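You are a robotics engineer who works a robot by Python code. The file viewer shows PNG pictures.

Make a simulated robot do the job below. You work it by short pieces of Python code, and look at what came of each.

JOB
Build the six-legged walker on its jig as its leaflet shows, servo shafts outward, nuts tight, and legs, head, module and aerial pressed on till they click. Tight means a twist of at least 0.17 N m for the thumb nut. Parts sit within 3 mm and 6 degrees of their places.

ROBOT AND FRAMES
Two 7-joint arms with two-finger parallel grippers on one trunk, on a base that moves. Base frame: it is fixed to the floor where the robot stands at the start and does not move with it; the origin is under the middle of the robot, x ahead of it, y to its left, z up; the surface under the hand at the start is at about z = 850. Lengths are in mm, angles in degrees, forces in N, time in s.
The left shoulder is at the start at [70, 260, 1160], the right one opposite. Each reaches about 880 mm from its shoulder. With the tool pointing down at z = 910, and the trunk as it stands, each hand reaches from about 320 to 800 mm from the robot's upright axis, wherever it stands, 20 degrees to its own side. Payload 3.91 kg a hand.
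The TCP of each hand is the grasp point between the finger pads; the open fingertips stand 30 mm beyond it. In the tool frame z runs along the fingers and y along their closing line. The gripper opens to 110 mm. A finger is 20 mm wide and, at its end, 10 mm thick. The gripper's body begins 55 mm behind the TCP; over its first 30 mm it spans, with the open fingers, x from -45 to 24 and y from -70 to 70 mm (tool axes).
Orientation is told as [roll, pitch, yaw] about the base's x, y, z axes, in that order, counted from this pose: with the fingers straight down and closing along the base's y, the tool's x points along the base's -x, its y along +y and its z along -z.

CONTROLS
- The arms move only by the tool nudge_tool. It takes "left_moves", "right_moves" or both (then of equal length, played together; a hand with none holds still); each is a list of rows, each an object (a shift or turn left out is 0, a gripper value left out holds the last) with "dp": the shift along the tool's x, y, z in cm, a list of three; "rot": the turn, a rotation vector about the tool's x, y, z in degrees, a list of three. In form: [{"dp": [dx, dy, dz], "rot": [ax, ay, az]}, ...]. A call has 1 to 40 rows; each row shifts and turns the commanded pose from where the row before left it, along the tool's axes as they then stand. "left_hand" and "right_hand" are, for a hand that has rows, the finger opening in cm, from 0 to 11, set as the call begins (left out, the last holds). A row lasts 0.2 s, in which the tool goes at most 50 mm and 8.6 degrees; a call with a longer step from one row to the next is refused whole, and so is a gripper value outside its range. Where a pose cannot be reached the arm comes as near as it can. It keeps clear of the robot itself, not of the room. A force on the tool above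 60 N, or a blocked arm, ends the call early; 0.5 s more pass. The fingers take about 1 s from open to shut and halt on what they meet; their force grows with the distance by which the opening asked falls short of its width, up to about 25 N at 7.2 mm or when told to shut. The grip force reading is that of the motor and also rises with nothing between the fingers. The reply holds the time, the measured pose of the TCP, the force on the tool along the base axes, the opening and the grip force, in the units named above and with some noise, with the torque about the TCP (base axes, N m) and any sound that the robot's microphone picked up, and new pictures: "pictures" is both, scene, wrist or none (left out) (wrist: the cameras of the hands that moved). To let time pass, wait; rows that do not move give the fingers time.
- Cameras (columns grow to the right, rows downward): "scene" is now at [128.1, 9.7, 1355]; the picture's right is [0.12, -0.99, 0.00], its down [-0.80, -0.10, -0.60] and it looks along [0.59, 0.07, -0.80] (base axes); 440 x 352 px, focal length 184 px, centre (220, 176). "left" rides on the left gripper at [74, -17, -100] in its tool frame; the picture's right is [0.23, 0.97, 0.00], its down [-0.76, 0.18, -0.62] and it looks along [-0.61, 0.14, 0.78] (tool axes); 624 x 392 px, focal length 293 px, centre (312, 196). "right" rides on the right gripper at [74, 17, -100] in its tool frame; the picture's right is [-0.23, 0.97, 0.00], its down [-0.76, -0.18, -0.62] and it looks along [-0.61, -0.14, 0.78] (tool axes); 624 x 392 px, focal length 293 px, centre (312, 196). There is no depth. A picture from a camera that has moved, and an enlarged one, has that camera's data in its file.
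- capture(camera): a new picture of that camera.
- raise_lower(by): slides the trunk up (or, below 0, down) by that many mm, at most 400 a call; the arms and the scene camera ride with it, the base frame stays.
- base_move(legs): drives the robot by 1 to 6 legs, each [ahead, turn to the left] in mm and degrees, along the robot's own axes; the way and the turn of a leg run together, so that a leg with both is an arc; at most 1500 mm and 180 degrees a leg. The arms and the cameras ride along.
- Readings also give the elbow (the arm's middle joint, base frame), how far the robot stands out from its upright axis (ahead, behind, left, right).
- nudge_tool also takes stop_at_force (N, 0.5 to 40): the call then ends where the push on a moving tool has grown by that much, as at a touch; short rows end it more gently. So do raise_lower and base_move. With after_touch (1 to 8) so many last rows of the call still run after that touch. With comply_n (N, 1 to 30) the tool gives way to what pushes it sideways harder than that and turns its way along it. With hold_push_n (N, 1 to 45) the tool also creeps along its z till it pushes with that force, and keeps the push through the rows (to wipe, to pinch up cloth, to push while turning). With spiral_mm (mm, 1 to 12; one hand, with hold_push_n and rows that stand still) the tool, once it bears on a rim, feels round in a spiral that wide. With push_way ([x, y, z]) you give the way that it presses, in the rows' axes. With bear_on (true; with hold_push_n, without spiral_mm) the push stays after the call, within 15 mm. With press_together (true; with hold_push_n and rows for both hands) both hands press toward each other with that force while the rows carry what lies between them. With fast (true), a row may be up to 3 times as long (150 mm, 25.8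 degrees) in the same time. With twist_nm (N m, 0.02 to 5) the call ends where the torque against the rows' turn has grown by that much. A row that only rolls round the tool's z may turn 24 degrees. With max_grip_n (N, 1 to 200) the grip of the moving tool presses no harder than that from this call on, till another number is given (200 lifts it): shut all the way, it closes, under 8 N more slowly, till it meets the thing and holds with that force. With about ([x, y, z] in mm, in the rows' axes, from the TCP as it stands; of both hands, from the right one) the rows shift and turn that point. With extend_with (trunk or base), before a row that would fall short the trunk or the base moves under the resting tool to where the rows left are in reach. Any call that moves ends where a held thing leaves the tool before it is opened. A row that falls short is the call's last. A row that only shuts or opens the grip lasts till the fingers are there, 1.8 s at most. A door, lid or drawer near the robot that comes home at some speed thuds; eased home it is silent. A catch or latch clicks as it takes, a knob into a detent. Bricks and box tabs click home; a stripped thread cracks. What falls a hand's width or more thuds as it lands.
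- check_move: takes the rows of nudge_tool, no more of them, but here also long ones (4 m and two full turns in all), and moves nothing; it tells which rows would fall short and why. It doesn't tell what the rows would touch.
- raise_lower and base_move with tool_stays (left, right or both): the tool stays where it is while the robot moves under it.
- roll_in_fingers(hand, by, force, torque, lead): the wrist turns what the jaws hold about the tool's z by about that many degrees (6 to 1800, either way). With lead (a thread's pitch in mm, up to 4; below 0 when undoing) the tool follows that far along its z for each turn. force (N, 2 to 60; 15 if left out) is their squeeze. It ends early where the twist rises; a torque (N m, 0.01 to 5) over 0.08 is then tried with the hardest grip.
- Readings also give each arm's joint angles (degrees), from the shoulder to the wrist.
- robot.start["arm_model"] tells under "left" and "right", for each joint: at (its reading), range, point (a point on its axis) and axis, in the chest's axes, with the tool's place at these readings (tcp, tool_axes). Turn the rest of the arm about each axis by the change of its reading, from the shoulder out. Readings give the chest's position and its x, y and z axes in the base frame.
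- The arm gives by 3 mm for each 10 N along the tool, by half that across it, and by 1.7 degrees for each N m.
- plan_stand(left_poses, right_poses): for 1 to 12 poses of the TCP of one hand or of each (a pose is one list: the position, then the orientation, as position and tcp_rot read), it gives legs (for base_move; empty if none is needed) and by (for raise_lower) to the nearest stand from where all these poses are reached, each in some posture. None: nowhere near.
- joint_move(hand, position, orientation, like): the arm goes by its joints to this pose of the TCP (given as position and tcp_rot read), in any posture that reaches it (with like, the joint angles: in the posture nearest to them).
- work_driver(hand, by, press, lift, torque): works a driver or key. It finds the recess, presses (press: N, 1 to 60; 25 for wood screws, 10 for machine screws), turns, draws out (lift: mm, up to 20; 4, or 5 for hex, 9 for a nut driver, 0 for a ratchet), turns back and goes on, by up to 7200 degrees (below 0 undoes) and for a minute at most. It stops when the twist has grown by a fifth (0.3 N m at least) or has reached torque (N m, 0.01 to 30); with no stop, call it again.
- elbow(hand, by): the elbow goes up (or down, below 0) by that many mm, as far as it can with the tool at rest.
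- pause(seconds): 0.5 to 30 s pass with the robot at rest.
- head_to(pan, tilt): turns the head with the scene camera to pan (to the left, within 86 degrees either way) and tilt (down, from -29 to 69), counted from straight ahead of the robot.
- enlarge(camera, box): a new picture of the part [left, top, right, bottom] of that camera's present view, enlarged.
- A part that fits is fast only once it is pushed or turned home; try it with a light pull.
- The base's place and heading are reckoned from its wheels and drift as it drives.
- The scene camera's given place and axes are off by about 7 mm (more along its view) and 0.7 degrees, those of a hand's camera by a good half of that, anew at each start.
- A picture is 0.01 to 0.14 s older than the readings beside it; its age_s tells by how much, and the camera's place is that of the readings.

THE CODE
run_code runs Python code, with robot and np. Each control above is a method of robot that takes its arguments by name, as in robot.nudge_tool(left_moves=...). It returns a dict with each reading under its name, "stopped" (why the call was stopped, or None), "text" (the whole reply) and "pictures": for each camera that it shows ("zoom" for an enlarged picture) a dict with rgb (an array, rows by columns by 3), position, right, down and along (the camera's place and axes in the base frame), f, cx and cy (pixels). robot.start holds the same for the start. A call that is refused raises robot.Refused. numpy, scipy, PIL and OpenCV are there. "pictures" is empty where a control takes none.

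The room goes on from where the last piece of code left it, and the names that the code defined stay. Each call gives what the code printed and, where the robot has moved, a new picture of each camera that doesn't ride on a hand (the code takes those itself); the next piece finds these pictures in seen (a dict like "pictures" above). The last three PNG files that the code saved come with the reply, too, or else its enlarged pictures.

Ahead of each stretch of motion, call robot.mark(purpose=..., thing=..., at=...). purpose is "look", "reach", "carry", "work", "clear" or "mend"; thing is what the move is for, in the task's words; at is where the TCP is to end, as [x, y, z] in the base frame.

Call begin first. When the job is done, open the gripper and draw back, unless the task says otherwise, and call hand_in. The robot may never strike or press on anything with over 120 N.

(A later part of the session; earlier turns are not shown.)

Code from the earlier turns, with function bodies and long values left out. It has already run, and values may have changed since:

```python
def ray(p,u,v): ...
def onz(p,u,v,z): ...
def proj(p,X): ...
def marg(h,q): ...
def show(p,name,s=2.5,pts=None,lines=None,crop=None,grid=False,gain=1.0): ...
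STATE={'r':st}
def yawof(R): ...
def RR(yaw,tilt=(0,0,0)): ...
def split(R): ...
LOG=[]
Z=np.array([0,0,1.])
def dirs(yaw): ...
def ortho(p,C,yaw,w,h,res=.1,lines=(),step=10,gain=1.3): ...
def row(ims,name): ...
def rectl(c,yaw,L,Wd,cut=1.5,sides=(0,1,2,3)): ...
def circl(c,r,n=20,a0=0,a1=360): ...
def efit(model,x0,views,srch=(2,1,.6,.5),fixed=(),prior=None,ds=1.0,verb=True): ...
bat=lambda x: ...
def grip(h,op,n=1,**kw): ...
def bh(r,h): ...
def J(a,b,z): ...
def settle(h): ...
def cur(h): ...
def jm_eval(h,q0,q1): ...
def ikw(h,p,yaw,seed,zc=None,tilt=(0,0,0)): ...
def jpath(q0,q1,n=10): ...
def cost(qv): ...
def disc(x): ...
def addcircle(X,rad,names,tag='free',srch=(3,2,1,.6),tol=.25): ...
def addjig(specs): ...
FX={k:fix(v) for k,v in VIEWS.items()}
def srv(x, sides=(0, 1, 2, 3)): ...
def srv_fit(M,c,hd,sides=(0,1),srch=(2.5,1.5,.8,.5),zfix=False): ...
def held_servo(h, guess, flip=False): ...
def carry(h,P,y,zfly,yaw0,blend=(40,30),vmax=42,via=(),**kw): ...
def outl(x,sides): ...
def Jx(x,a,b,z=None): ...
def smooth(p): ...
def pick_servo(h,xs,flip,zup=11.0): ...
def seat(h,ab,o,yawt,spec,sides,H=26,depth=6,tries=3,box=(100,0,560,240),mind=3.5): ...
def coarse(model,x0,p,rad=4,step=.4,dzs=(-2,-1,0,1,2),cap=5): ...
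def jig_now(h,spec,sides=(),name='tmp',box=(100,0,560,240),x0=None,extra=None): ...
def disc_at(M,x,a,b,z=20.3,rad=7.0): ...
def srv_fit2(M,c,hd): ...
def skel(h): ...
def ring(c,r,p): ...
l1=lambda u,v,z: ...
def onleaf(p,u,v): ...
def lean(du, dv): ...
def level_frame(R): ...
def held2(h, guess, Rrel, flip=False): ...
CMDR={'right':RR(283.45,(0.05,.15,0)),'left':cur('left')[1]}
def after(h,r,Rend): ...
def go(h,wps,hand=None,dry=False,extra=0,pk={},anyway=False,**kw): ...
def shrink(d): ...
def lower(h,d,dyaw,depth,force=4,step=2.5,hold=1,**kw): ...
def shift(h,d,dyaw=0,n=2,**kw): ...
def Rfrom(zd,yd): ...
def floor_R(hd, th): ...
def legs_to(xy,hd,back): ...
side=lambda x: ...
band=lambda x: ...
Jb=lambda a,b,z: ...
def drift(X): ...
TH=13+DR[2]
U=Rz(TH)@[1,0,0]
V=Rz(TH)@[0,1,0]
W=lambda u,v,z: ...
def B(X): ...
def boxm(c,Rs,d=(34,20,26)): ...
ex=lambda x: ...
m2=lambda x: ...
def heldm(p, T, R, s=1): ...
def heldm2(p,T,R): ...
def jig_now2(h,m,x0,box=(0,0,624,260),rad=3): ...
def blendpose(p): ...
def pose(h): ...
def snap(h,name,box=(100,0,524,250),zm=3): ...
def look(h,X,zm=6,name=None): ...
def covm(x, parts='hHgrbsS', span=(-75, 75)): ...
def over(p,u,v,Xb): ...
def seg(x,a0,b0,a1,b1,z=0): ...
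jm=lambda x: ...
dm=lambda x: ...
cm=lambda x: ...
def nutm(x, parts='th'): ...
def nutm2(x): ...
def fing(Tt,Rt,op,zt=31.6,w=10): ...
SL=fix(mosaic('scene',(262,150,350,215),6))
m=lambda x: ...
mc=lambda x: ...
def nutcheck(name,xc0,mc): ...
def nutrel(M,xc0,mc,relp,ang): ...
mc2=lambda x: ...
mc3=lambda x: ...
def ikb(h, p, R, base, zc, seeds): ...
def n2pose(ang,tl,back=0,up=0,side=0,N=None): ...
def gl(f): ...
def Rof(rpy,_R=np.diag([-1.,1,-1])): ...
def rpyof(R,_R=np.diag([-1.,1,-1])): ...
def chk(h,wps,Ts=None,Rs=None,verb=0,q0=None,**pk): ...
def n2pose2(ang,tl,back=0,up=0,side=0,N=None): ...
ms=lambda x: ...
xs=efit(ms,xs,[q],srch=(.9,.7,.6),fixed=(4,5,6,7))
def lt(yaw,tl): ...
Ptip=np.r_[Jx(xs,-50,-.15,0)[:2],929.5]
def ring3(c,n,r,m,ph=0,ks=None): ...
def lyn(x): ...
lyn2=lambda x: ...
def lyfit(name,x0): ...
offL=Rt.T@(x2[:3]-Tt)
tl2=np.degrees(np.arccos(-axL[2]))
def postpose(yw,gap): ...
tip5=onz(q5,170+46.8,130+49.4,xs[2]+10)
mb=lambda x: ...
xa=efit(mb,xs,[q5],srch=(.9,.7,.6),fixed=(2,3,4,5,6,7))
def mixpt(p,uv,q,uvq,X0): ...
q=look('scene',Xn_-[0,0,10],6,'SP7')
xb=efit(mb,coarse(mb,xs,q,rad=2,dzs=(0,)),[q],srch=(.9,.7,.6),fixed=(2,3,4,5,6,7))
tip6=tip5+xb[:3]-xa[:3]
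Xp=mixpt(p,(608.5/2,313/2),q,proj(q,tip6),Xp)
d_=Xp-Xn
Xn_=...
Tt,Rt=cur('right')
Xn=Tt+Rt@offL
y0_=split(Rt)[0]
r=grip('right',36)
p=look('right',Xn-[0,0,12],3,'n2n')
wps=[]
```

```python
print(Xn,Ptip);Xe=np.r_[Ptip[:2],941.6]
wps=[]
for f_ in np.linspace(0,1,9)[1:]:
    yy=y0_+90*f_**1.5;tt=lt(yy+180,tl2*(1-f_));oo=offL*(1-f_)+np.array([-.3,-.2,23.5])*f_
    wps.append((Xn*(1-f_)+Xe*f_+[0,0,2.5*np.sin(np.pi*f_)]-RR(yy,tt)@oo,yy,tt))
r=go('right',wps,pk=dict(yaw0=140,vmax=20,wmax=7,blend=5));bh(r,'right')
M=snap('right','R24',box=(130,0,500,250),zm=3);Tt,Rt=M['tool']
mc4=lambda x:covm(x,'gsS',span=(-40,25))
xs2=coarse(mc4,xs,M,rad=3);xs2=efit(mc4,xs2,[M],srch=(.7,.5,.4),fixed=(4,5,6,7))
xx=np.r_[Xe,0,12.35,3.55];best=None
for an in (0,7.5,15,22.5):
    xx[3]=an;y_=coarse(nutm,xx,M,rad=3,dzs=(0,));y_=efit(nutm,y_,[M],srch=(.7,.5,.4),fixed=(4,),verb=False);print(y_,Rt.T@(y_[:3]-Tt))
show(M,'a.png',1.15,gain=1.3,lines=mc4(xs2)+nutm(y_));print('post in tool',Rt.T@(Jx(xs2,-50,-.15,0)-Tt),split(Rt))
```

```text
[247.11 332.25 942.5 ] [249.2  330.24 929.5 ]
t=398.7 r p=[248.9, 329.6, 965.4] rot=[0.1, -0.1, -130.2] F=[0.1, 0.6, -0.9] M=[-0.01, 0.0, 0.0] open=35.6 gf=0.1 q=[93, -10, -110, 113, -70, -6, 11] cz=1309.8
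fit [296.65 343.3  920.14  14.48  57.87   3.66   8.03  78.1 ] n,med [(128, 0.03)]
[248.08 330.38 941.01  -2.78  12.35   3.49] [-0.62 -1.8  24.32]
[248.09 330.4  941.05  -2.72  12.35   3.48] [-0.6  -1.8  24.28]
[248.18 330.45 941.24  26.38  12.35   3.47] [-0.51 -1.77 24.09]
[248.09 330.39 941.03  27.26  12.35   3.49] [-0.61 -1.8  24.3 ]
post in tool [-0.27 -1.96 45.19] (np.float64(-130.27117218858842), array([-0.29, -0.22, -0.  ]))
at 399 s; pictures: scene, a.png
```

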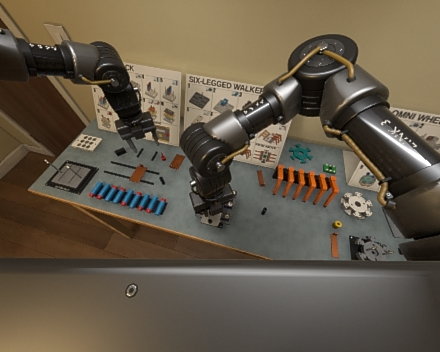

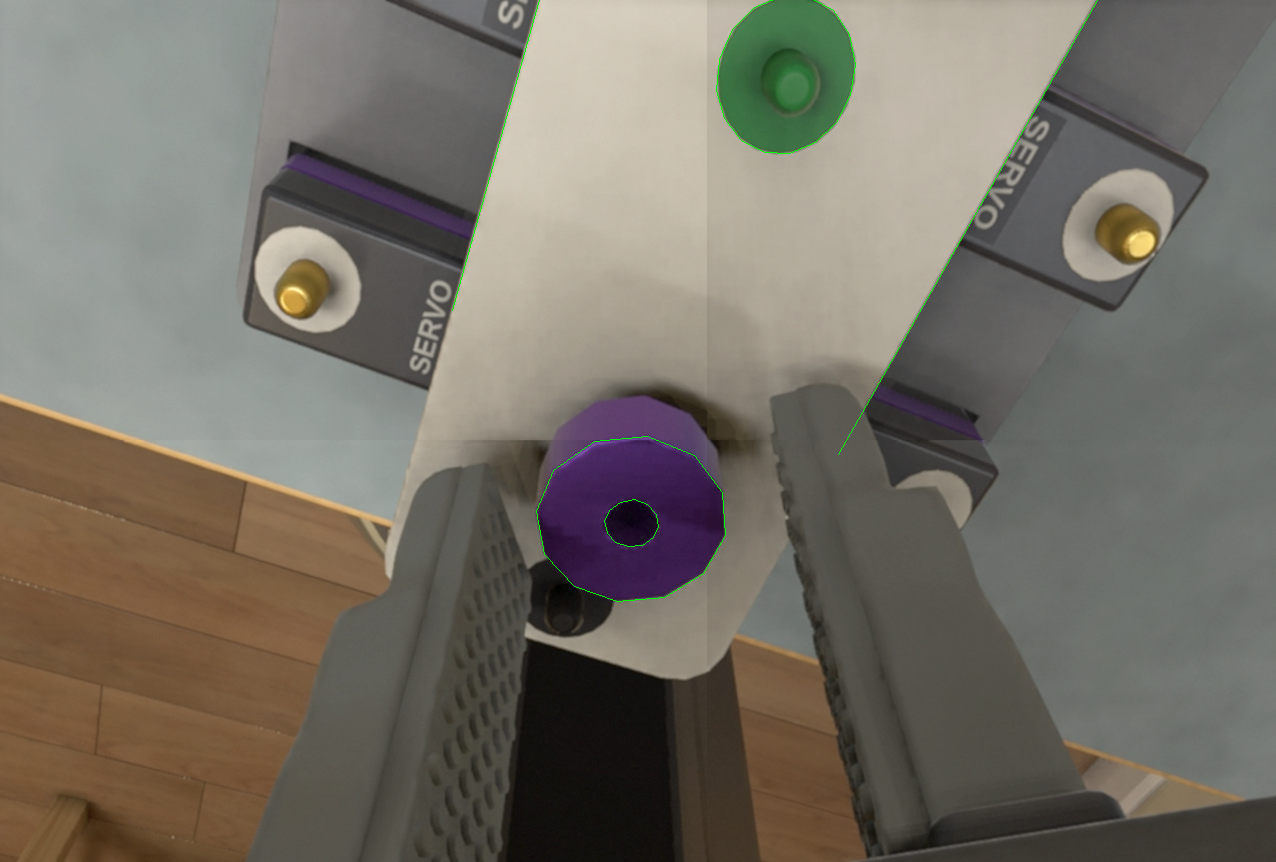

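```python
r=shift('right',Rt@[-.3,-1.6,.5],n=1)
r=robot.roll_in_fingers(hand='right',by=1800,force=15,lead=1.0,torque=0.25);STATE['r']=r;LOG.append(r);bh(r,'right');print(r['stopped']);CMDR['right']=cur('right')[1]
def nut2now(name):
    M=snap('right',name,box=(130,0,500,250),zm=3);Tt,Rt=M['tool']
    best=None
    for an in (0,10,20):
        y_=np.r_[Tt+Rt@[-.3,-.2,24],an,12.35,3.55];y_=coarse(nutm,y_,M,rad=2.5,dzs=(0,));y_=efit(nutm,y_,[M],srch=(.7,.5,.4),fixed=(4,),verb=False);print(y_,Rt.T@(y_[:3]-Tt))
    show(M,'a.png',1.15,gain=1.3,lines=covm(xs2,'gbsS')+nutm(y_));return M
M=nut2now('R25')
```

```text
t=399.1 r p=[248.2, 330.3, 964.8] rot=[0.1, -0.2, -130.2] F=[-0.4, 0.6, 0.1] M=[0.0, -0.01, -0.03] open=35.6 gf=0.0 q=[93, -10, -110, 113, -70, -6, 11] cz=1309.8
t=465.7 r p=[249.2, 330.9, 961.6] rot=[0.9, 0.3, 89.8] F=[0.6, 0.3, 0.6] M=[0.0, 0.0, 0.01] open=35.6 gf=0.1 q=[82, -7, -100, 111, -84, -10, 148] cz=1310.5 fingers rolled: 1220.0 strokes: 8
None
[249.25 331.85 937.68   6.15  12.35   3.45] [-0.9  -0.09 23.83]
[249.26 331.88 937.63   6.34  12.35   3.45] [-0.93 -0.1  23.88]
[249.21 331.62 938.13  11.71  12.35   3.43] [-0.67 -0.05 23.37]
at 466 s; pictures: scene, a.png
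```

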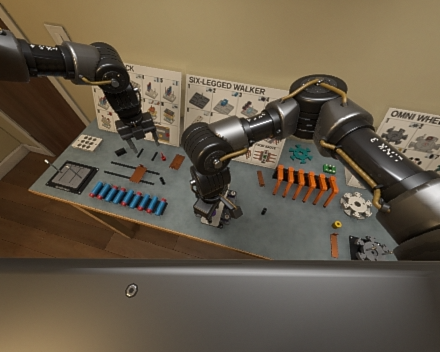

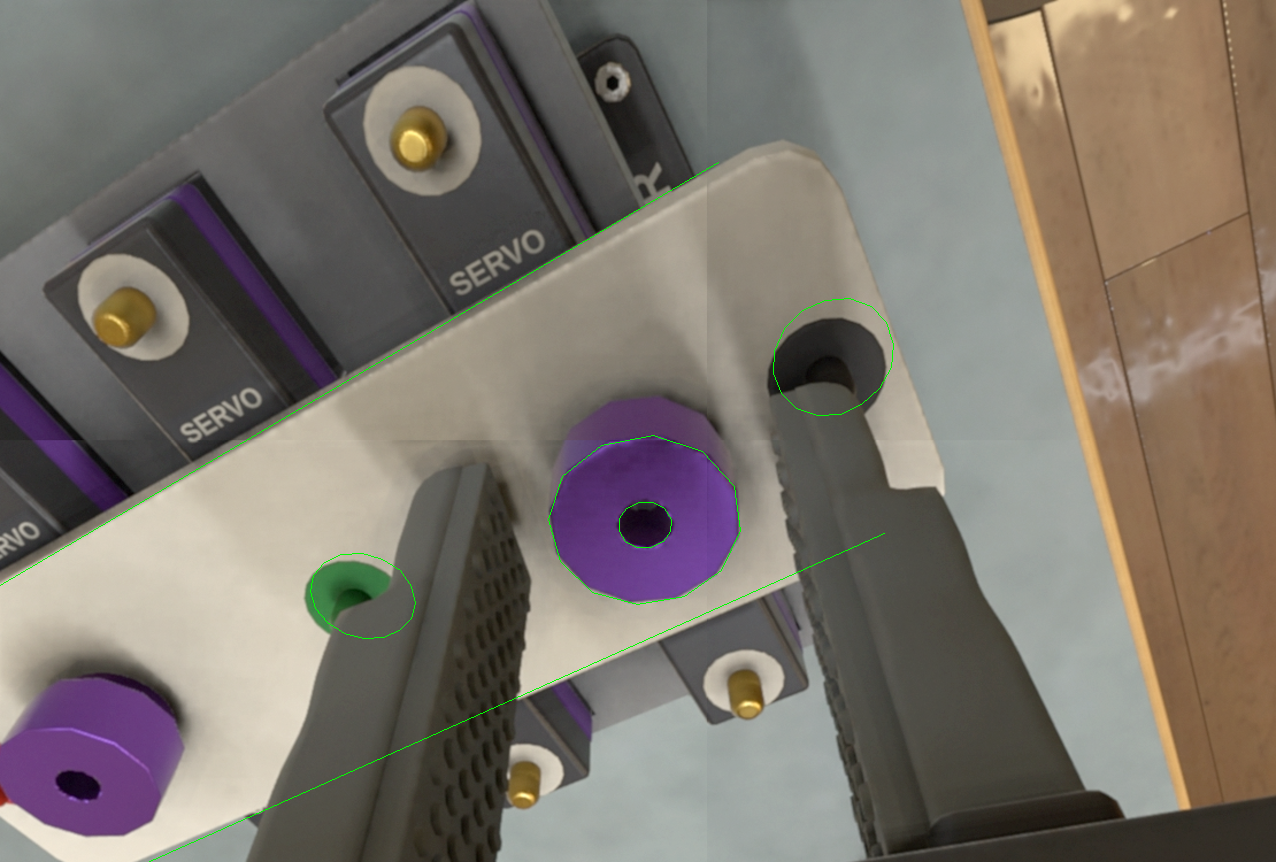

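```python
r=robot.roll_in_fingers(hand='right',by=720,force=15,lead=1.0,torque=0.25);STATE['r']=r;LOG.append(r);bh(r,'right');print(r['stopped']);CMDR['right']=cur('right')[1]
M=nut2now('R26')
```

```text
t=516.2 r p=[250.2, 329.4, 961.2] rot=[1.0, 0.2, 90.0] F=[-0.3, 0.5, 0.1] M=[0.02, 0.0, -0.01] open=36.0 gf=0.0 q=[82, -7, -100, 111, -84, -10, 147] cz=1313.2 fingers rolled: 720.0 strokes: 5
None
[249.98 332.28 937.51  -2.03  12.35   3.46] [-2.69  0.23 23.81]
[249.89 331.87 938.2   -0.33  12.35   3.44] [-2.27  0.33 23.13]
[249.95 332.22 937.62  27.97  12.35   3.46] [-2.63  0.25 23.71]
at 516 s; pictures: scene, a.png
```

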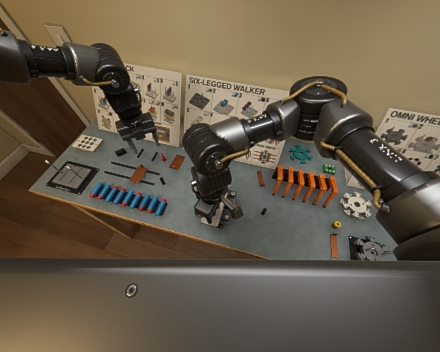

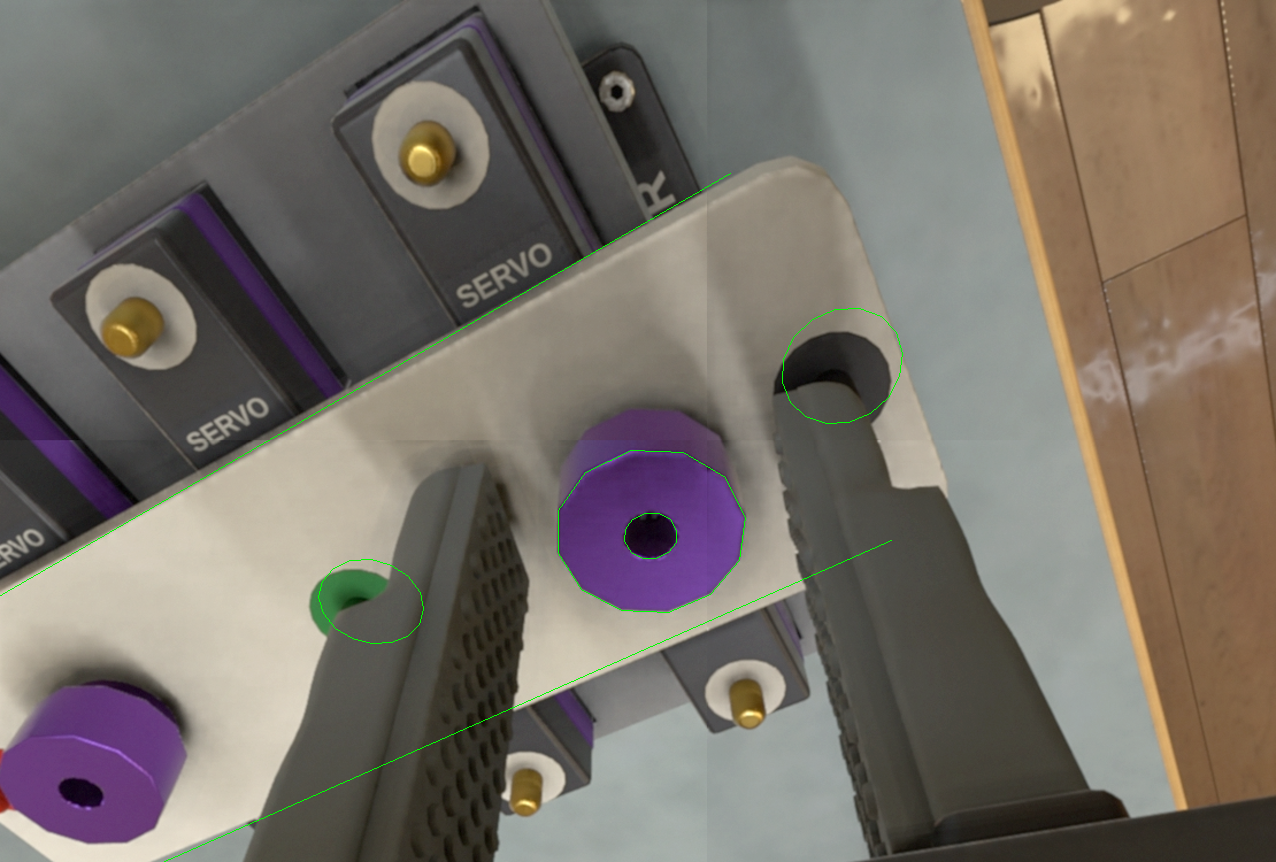

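```python
Tt,Rt=M['tool']
p=look('right',Tt+Rt@[-2.6,0,24],6,'n2o');show(p,'b.png',2,gain=2.0)
mc5=lambda x:covm(x,'s',span=(-75,0))+covm(x,'S',span=(-60,-32))+covm(x,'S',span=(0,30))+circl(Jx(x,-78.1,0,0),8.03,8,x[3]+170,x[3]+330)+circl(Jx(x,0,0,0),8.03,8,x[3]-110,x[3]+20)
for n_ in ('R25','R26'):
    Mx=FX[n_];x5=coarse(mc5,xs2,Mx,rad=4);x5=efit(mc5,x5,[Mx],srch=(.7,.5,.4),fixed=(4,5,6,7))
    Tt,Rt=Mx['tool'];y_=np.r_[Tt+Rt@[-1.5,0,24],6 if n_=='R25' else -2,12.35,3.55];y_=coarse(nutm,y_,Mx,rad=2.5,dzs=(0,));y_=efit(nutm,y_,[Mx],srch=(.7,.5,.4),fixed=(4,),verb=False)
    P_=Jx(x5,-50,-.15,0);o,d=ray(Mx,*proj(Mx,y_[:3]));s_=np.linalg.lstsq(d[:2,None],(P_-o)[:2],rcond=None)[0][0]
    print(n_,'by size',y_[2]-x5[2],'by ray',(o+d*s_-P_),'tcp',Tt[2]-x5[2])
show(Mx,'a.png',1.15,gain=1.3,lines=mc5(x5))
q=look('scene',Ptip,6,'SP8');show(q,'c.png',4,gain=1.6,crop=(100,60,340,280))
```

```text
fit [298.03 344.02 920.33  13.57  57.87   3.66   8.03  78.1 ] n,med [(148, 0.04)]
R25 by size 17.292771787764536 by ray [-0.13  0.03 16.79] tcp 41.182026525273045
fit [297.59 343.47 922.65  14.65  57.87   3.66   8.03  78.1 ] n,med [(104, 0.13)]
R26 by size 14.871974855363533 by ray [ 0.43 -0.08 17.7 ] tcp 38.67590269338427
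at 516 s; pictures: b.png, a.png, c.png
```

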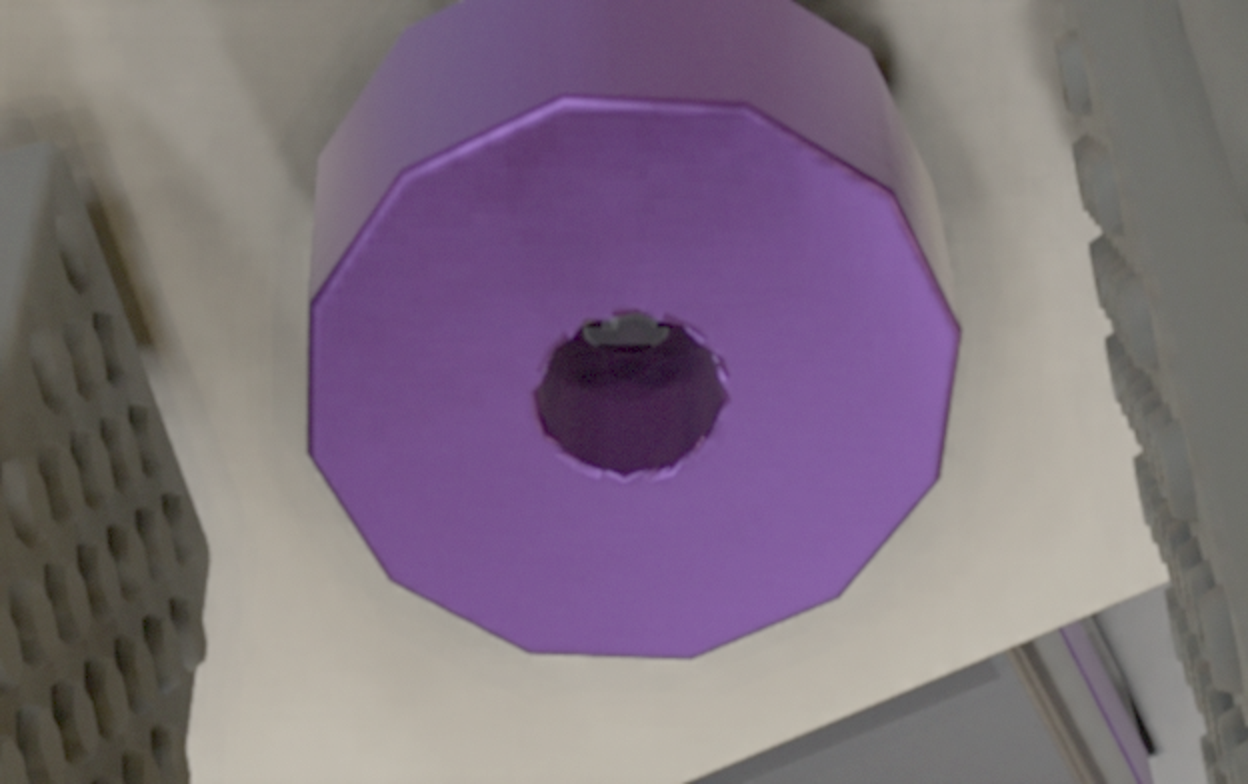

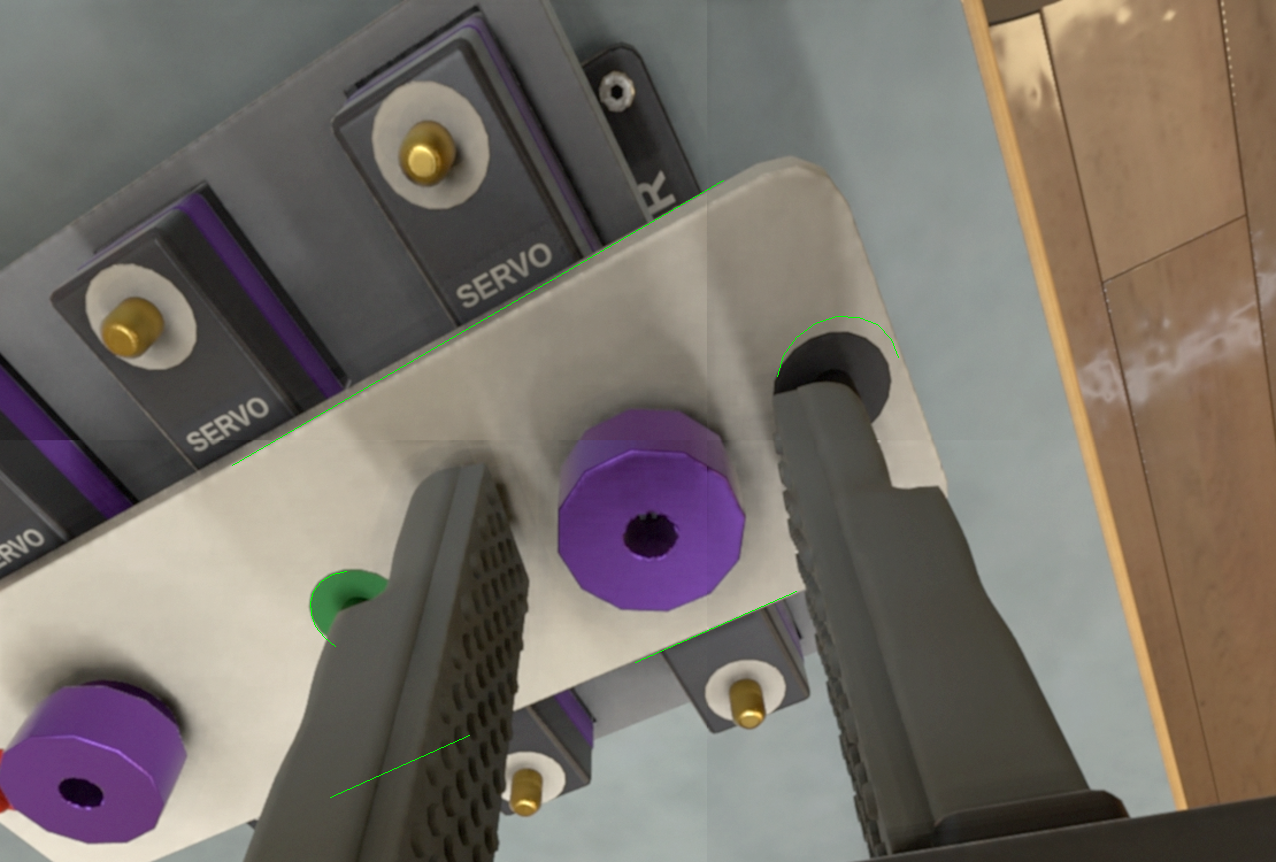

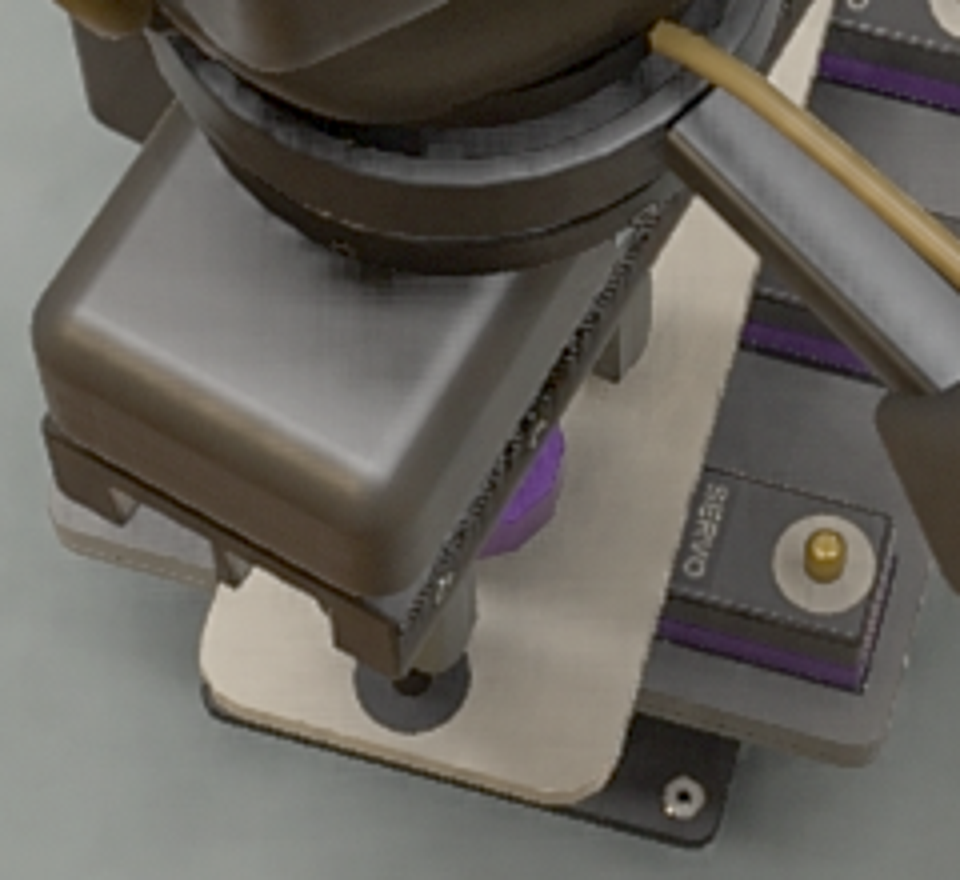

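```python
ims=[]
for n_,off in (('R18',-1.7),('R19',.2),('R20',1.2),('R24',-.6),('R25',-.9),('R26',-2.6)):
    Mx=FX[n_];Tt,Rt=Mx['tool'];X_=Tt+Rt@[off,0,23.5]
    im=ortho(Mx,X_,yawof(Rt)+90,16,16,res=.08,gain=2.6,step=100);ims.append(im)
row(ims,'a.png')
print([ (l['time_s'],l.get('fingers rolled'),l.get('strokes')) for l in LOG if 'strokes' in l])
print(LOG[-1]['text'][-300:])
```

```text
[(272.1, 360.0, 4), (331.8, 1070.0, 7), (362.3, 121.0, 4), (465.7, 1220.0, 8), (516.2, 720.0, 5)]
down, up): [-821.0, 119.0]
robot x, y, heading: [-28.7, 144.2, 28.9]
stands out: [655.0, 284.0, 503.0, 323.0]
chest position: [-29.8, 144.7, 1313.2]
chest axes: [[0.8764, 0.4815, -0.0002], [-0.4815, 0.8764, -0.0001], [0.0001, 0.0002, 1.0]]
head pan, tilt: [0.0, 58.0]
fingers rolled: 720.0
strokes: 5
at 516 s; pictures: a.png
```

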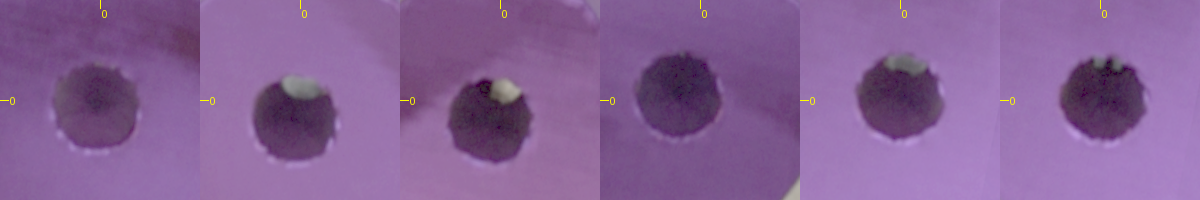

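```python
Tt,Rt=cur('right');Xn=Tt+Rt@[-2.3,.35,0]
r=go('right',[(Xn*.8+Tt*.2+[0,0,.5],140),(Xn-[0,0,1.5],170)],pk=dict(yaw0=90,wmax=8.3,blend=1,ramp=1.5));bh(r,'right')
M=nut2now('R27')
```

```text
t=518.8 r p=[249.7, 332.1, 957.8] rot=[0.2, 0.0, 170.1] F=[-0.4, -0.5, 0.1] M=[0.04, 0.01, 0.02] open=36.0 gf=0.0 q=[93, -11, -113, 112, -67, -6, 70] cz=1313.7
[248.57 331.53 936.7   -2.18  12.35   3.42] [-1.51  1.06 21.4 ]
[247.74 331.8  935.68   7.66  12.35   3.56] [-2.38  0.94 22.41]
[248.59 331.53 936.72  27.68  12.35   3.42] [-1.5   1.06 21.37]
at 519 s; pictures: scene, a.png
```

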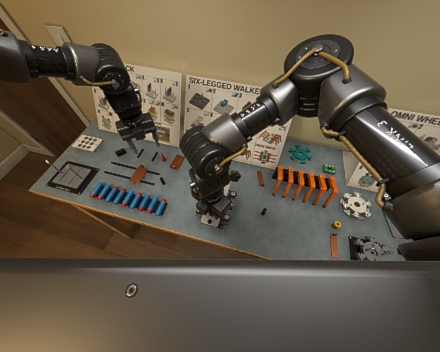

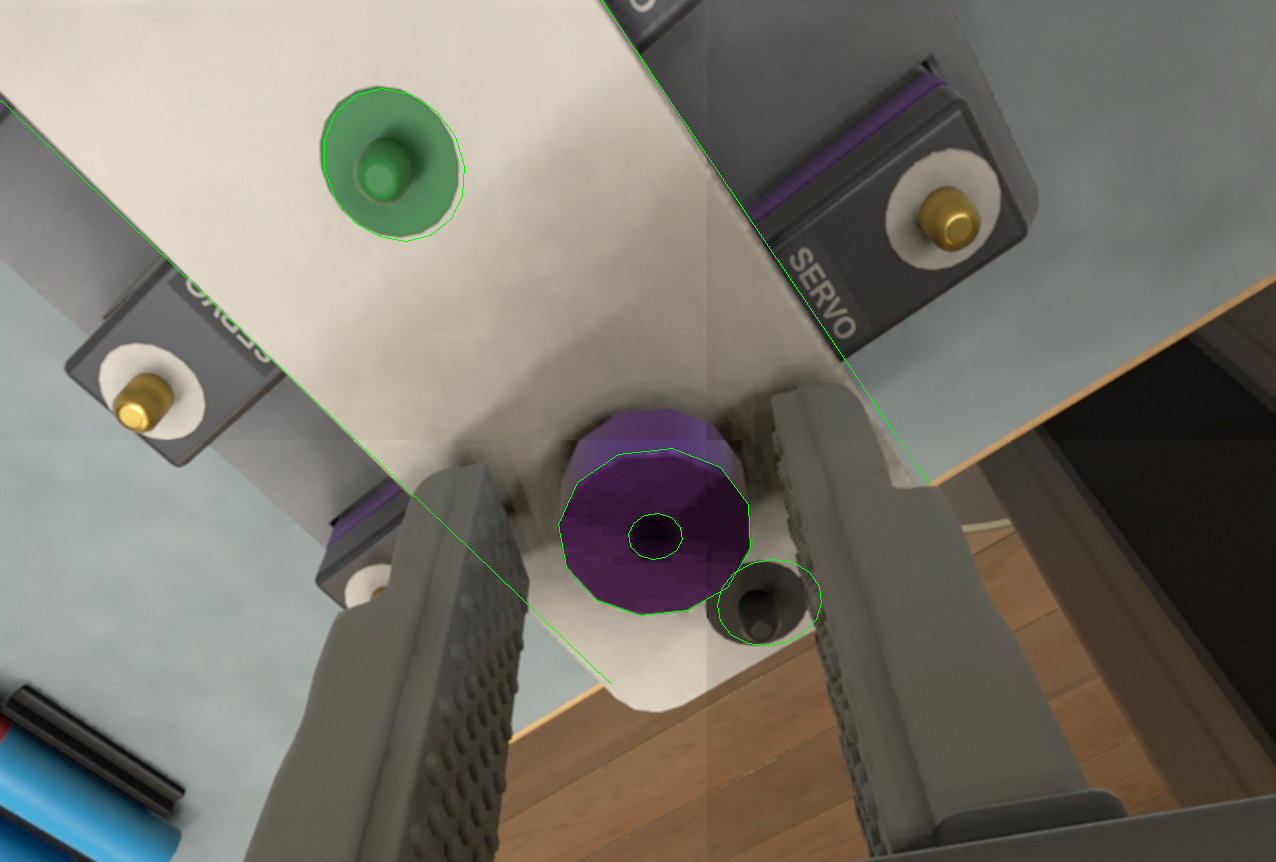

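```python
r=robot.nudge_tool(right_moves=[{'dp':[-.12,.12,0]},{'dp':[0,0,0]},{'dp':[0,0,0]},{'dp':[0,0,0]}],right_hand=0,max_grip_n=200);STATE['r']=r;LOG.append(r);bh(r,'right')
r=robot.nudge_tool(right_moves=[{'rot':[0,0,2.0]}]*18,twist_nm=0.25);STATE['r']=r;LOG.append(r);bh(r,'right');CMDR['right']=cur('right')[1]
M=nut2now('R28')
```

```text
t=519.7 r p=[248.1, 331.1, 959.4] rot=[0.2, 0.1, 170.1] F=[1.4, 0.4, 1.0] M=[0.0, -0.09, 0.0] open=23.9 gf=25.2 q=[93, -11, -113, 112, -67, -6, 71] cz=1313.7
t=522.4 r p=[247.3, 331.7, 958.1] rot=[0.1, 0.2, 153.0] F=[-1.0, -1.0, 0.9] M=[-0.03, 0.02, -0.02] open=22.6 gf=24.9 q=[92, -11, -111, 112, -69, -7, 87] cz=1313.6 stopped in row 10 (right hand): the torque grew by the amount asked; the commanded pose is now the measured one
[247.1  332.63 935.01  -2.8   12.35   3.53] [-0.95 -0.41 23.51]
[247.26 332.59 935.26   5.87  12.35   3.53] [-0.8  -0.44 23.25]
[246.84 332.82 934.54  24.2   12.35   3.55] [-1.27 -0.46 23.97]
at 522 s; pictures: scene, a.png
```

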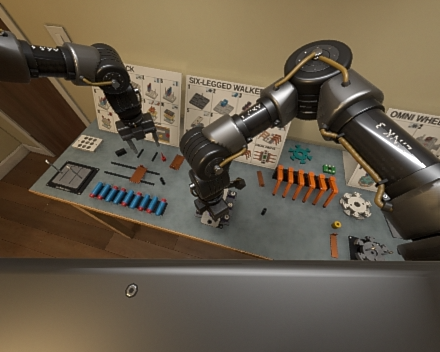

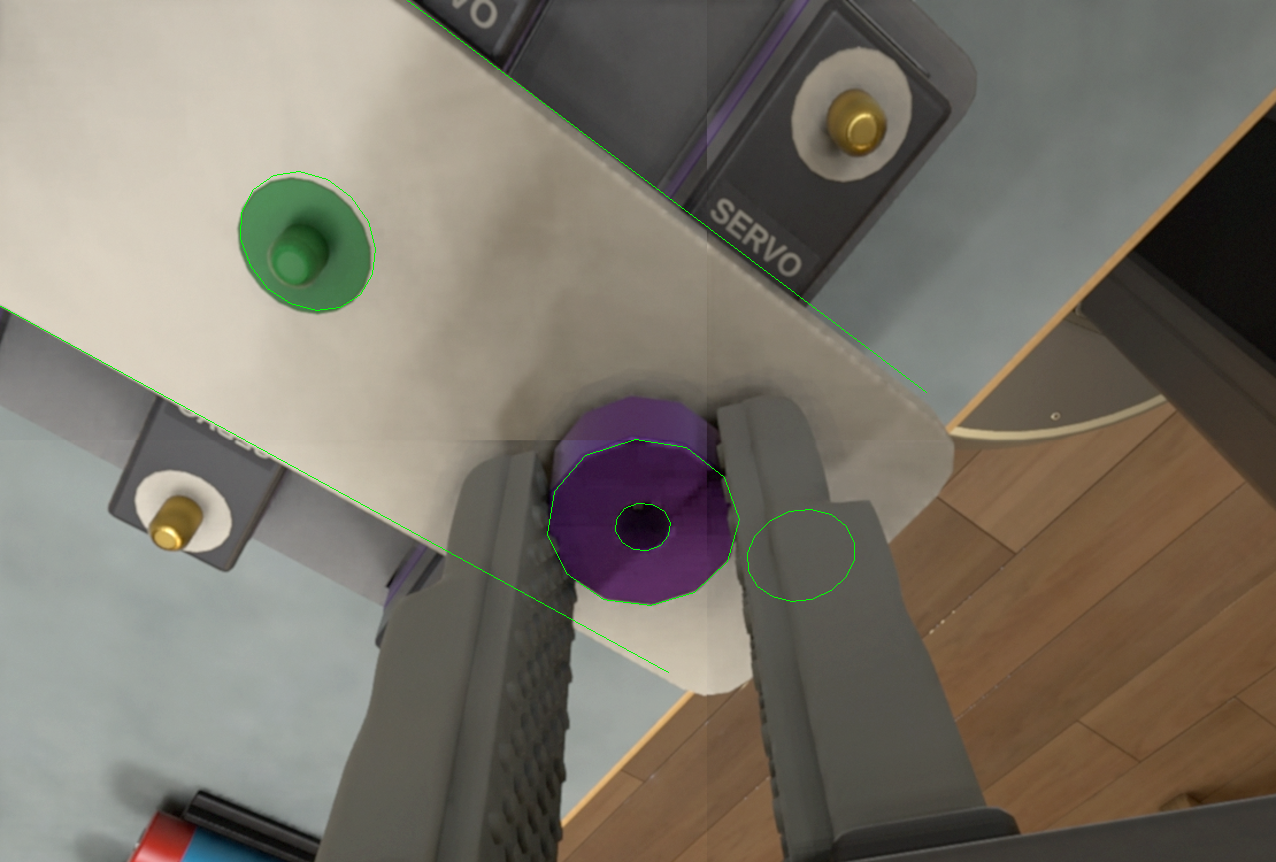

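```python
Xb=onz(SL,150/2.4,403/2.4,848);o,d=ray(SL,203/2.4,290/2.4);s_=np.linalg.lstsq(d[:2,None],(Xb-o)[:2],rcond=None)[0][0];Xt=o+d*s_;print('rack corner',B(Xb),B(Xt),'back',B(onz(SL,211/2.4,234/2.4,Xt[2])))
hp=[(278,236),(424,269),(573,302),(723,335),(877,369),(1032,403)]
fp=[(176,630),(317,664),(462,699),(608,734),(756,769),(907,805)]
kp=[(235,399),(389,433),(545,469),(704,505),(865,541),(1029,579)]
for z_ in (915,920,925): print(z_,[B(onz(SL,u/2.4,v/2.4,z_))[:2].round(1).tolist() for u,v in hp])
print('feet',[B(onz(SL,u/2.4,v/2.4,853))[:2].round(1).tolist() for u,v in fp])
print('knee',[B(onz(SL,u/2.4,v/2.4,930.6))[:2].round(1).tolist() for u,v in kp])
print('board corner',B(onz(SL,186/2.4,271/2.4,848)),'tube',B(onz(SL,51/2.4,849/2.4,893)))
for z_ in (900,950,1000):
    pass
o,d=ray(SL,292/2.4,1/2.4)
for z_ in (900,930,960): X_=B(o+d*(z_-o[2])/d[2]);print(X_,596+.56*(z_-848))
```

```text
rack corner [555.74  72.48 848.  ] [555.81  72.75 906.05] back [574.84  72.63 906.05]
915 [[572.1, 56.9], [571.7, 18.4], [571.6, -20.2], [571.5, -58.6], [571.5, -97.4], [571.4, -135.8]]
920 [[568.1, 58.0], [567.8, 19.8], [567.7, -18.5], [567.6, -56.5], [567.5, -95.0], [567.5, -133.1]]
925 [[564.2, 59.1], [563.9, 21.2], [563.8, -16.7], [563.7, -54.4], [563.6, -92.5], [563.6, -130.3]]
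feet [[482.1, 58.0], [482.0, 20.4], [482.0, -17.8], [482.0, -55.7], [482.1, -93.6], [482.2, -131.7]]
knee [[506.6, 66.0], [506.9, 28.0], [506.7, -9.9], [506.8, -48.0], [507.0, -85.9], [506.8, -124.0]]
board corner [604.55  67.6  848.  ] tube [392.07  88.25 893.  ]
[669.3   57.53 900.  ] 625.12
[641.44  63.8  930.  ] 641.92
[613.58  70.06 960.  ] 658.72
at 522 s; pictures: none, as the robot has not moved
```

```python
HUB=[W(565.6,58.5-38*i,923) for i in range(6)]
for a_ in (-45,0,45):
    for b_,yw in ((49,TH+90),(-49,TH+270)):
        for z_ in (952,1020):
            q_,e=ikw('right',J(a_,b_,z_),yw,[100,0,-118,110,-60,0,100 if b_>0 else -60]);print(a_,b_,z_,q_.round(),round(e,1),marg('right',q_).min().round())
robot.mark(purpose='clear',thing='second thumb nut',at=(cur('right')[0]+[0,0,35]).tolist())
r=grip('right',33)
T0=cur('right')[0]
robot.mark(purpose='reach',thing='first left leg',at=(HUB[0]+[0,0,18.6]).tolist())
r=go('right',[(T0+[0,0,42],157),(HUB[0]+[0,0,75]-U*50+V*40,TH+177),(HUB[0]+[0,0,48],TH+180)],pk=dict(yaw0=153,vmax=42,blend=[22,40]));bh(r,'right')
M=snap('right','R29',box=(100,0,560,260),zm=3);show(M,'a.png',.9,gain=1.3,lines=rectl(HUB[0],TH,19,19)+rectl(HUB[1],TH,19,19))
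```

```text
-45 49 952 [  93.  -17. -114.  101.  -65.   -2.  132.] 0.0 6.0
-45 49 1020 [ 104.  -16. -111.  107.  -63.    6.  137.] 0.0 7.0
-45 -49 952 [  95.   -7. -119.  121.  -62.  -10.  -41.] 0.0 16.0
-45 -49 1020 [ 107.   -6. -115.  127.  -59.   -2.  -36.] 0.0 17.0
0 49 952 [  93.  -14. -115.   96.  -64.    1.  124.] 0.0 9.0
0 49 1020 [ 104.  -13. -113.  102.  -62.    9.  129.] 0.0 10.0
0 -49 952 [  96.   -2. -119.  116.  -61.   -7.  -51.] 0.0 21.0
0 -49 1020 [ 107.   -2. -117.  121.  -58.    1.  -46.] 0.0 21.0
45 49 952 [  94.  -11. -116.   90.  -63.    4.  116.] 0.0 12.0
45 49 1020 [ 104.  -11. -115.   95.  -61.   11.  121.] 0.0 12.0
45 -49 952 [  96.    1. -120.  109.  -60.   -4.  -60.] 0.0 24.0
45 -49 1020 [ 106.    2. -118.  115.  -58.    4.  -55.] 0.0 25.0
t=525.5 r p=[538.6, 195.9, 972.4] rot=[0.0, 0.0, -166.0] F=[-0.3, 0.5, 0.3] M=[0.01, 0.0, 0.04] open=33.3 gf=0.1 q=[99, 27, -121, 100, -62, 4, -4] cz=1303.1
at 526 s; pictures: scene, a.png
```

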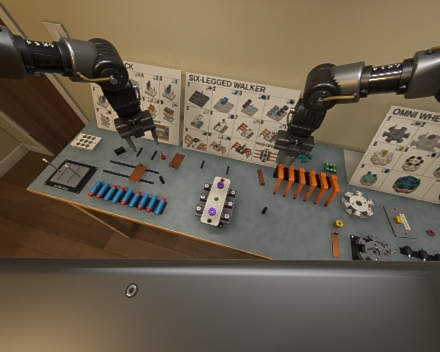

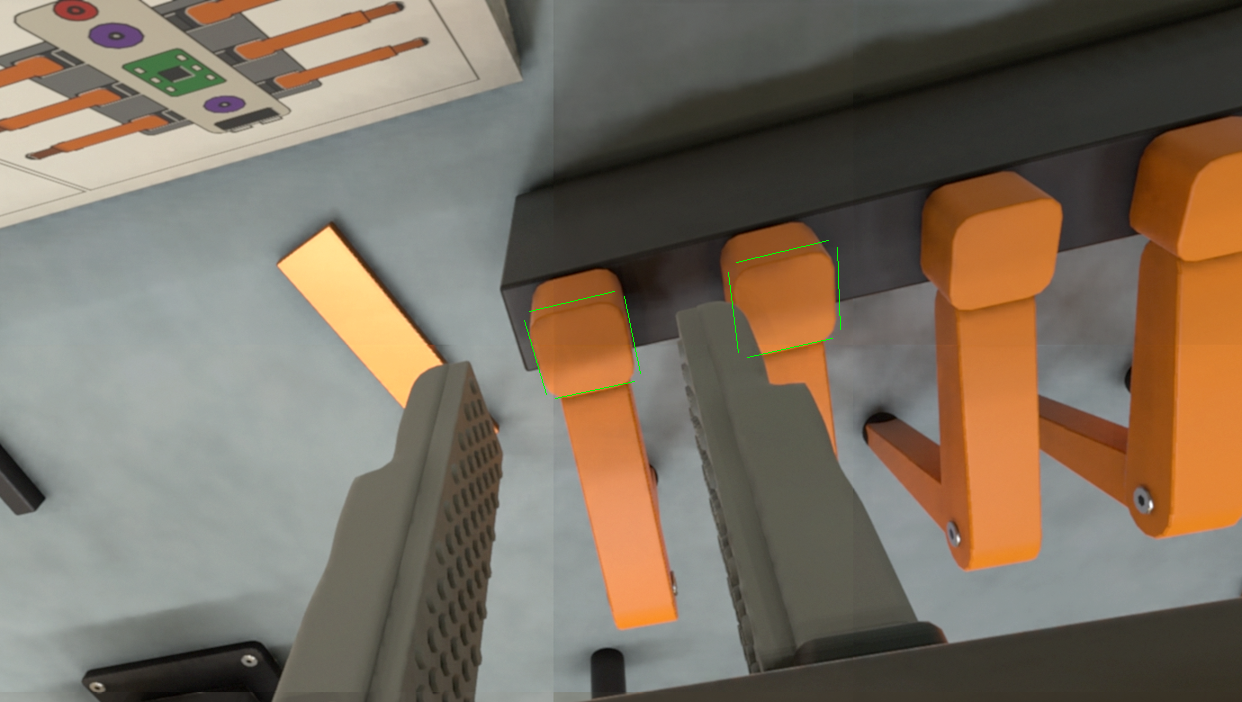

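```python
LEG=dict(w=18.0,h=17.0,tw=14.0,z0=-2.0,sl=0.34)
def legm(x,parts='tbT',L=None):
    # x: hub top centre, azimuth toward the foot, [w,h,thigh width,thigh z at the hub centre, slope]
    w,h,tw,z0,sl=x[4:9];c=np.array(x[:3]);e1,e2=dirs(x[3]);o=[]
    if 't' in parts:o+=rectl(c,x[3],w,w,cut=4.5)
    if 'f' in parts:o+=rectl(c,x[3],w,w,cut=4.5,sides=(0,2))
    if 'b' in parts:o+=rectl(c-[0,0,h],x[3],w,w,cut=4.5,sides=(2,))
    if 'T' in parts:o+=[[c+e1*s0+e2*k*tw/2+Z*(z0+sl*s0),c+e1*s1+e2*k*tw/2+Z*(z0+sl*s1)] for k in(-1,1) for s0,s1 in((14,52),)]
    return o
p=look('right',HUB[0]-U*10,4,'lg1');show(p,'a.png',2,gain=1.0)
def two(x,k):
    if k==0: return legm(x)+legm(np.r_[x[:3]-V*76,x[3:]])
    return sum([legm(np.r_[x[:3]-V*38*i,x[3:]],'tT') for i in (0,2,4)],[])
x0=np.r_[HUB[0],TH+180,18,17,14,-5,.34]
x=coarse(lambda y:legm(y,'t')+legm(np.r_[y[:3]-V*76,y[3:]],'t'),x0,M,rad=2.5)
x=efit(lambda y:legm(y,'tb')+legm(np.r_[y[:3]-V*76,y[3:]],'tb'),x,[M],srch=(1,.7,.5,.4),fixed=(6,7,8))
show(M,'b.png',1.6,gain=1.0,crop=(520,160,1280,720),lines=two(x,0));print(B(x[:3]));xleg=x
q=look('scene',J(0,0,922),5,'SJ3');show(q,'c.png',2.6,gain=1.2)
```

```text
fit [536.21 196.24 924.09 193.93  17.6   16.26  14.    -5.     0.34] n,med [(89, 0.04)]
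[565.23  58.87 924.09]
at 526 s; pictures: a.png, b.png, c.png
```

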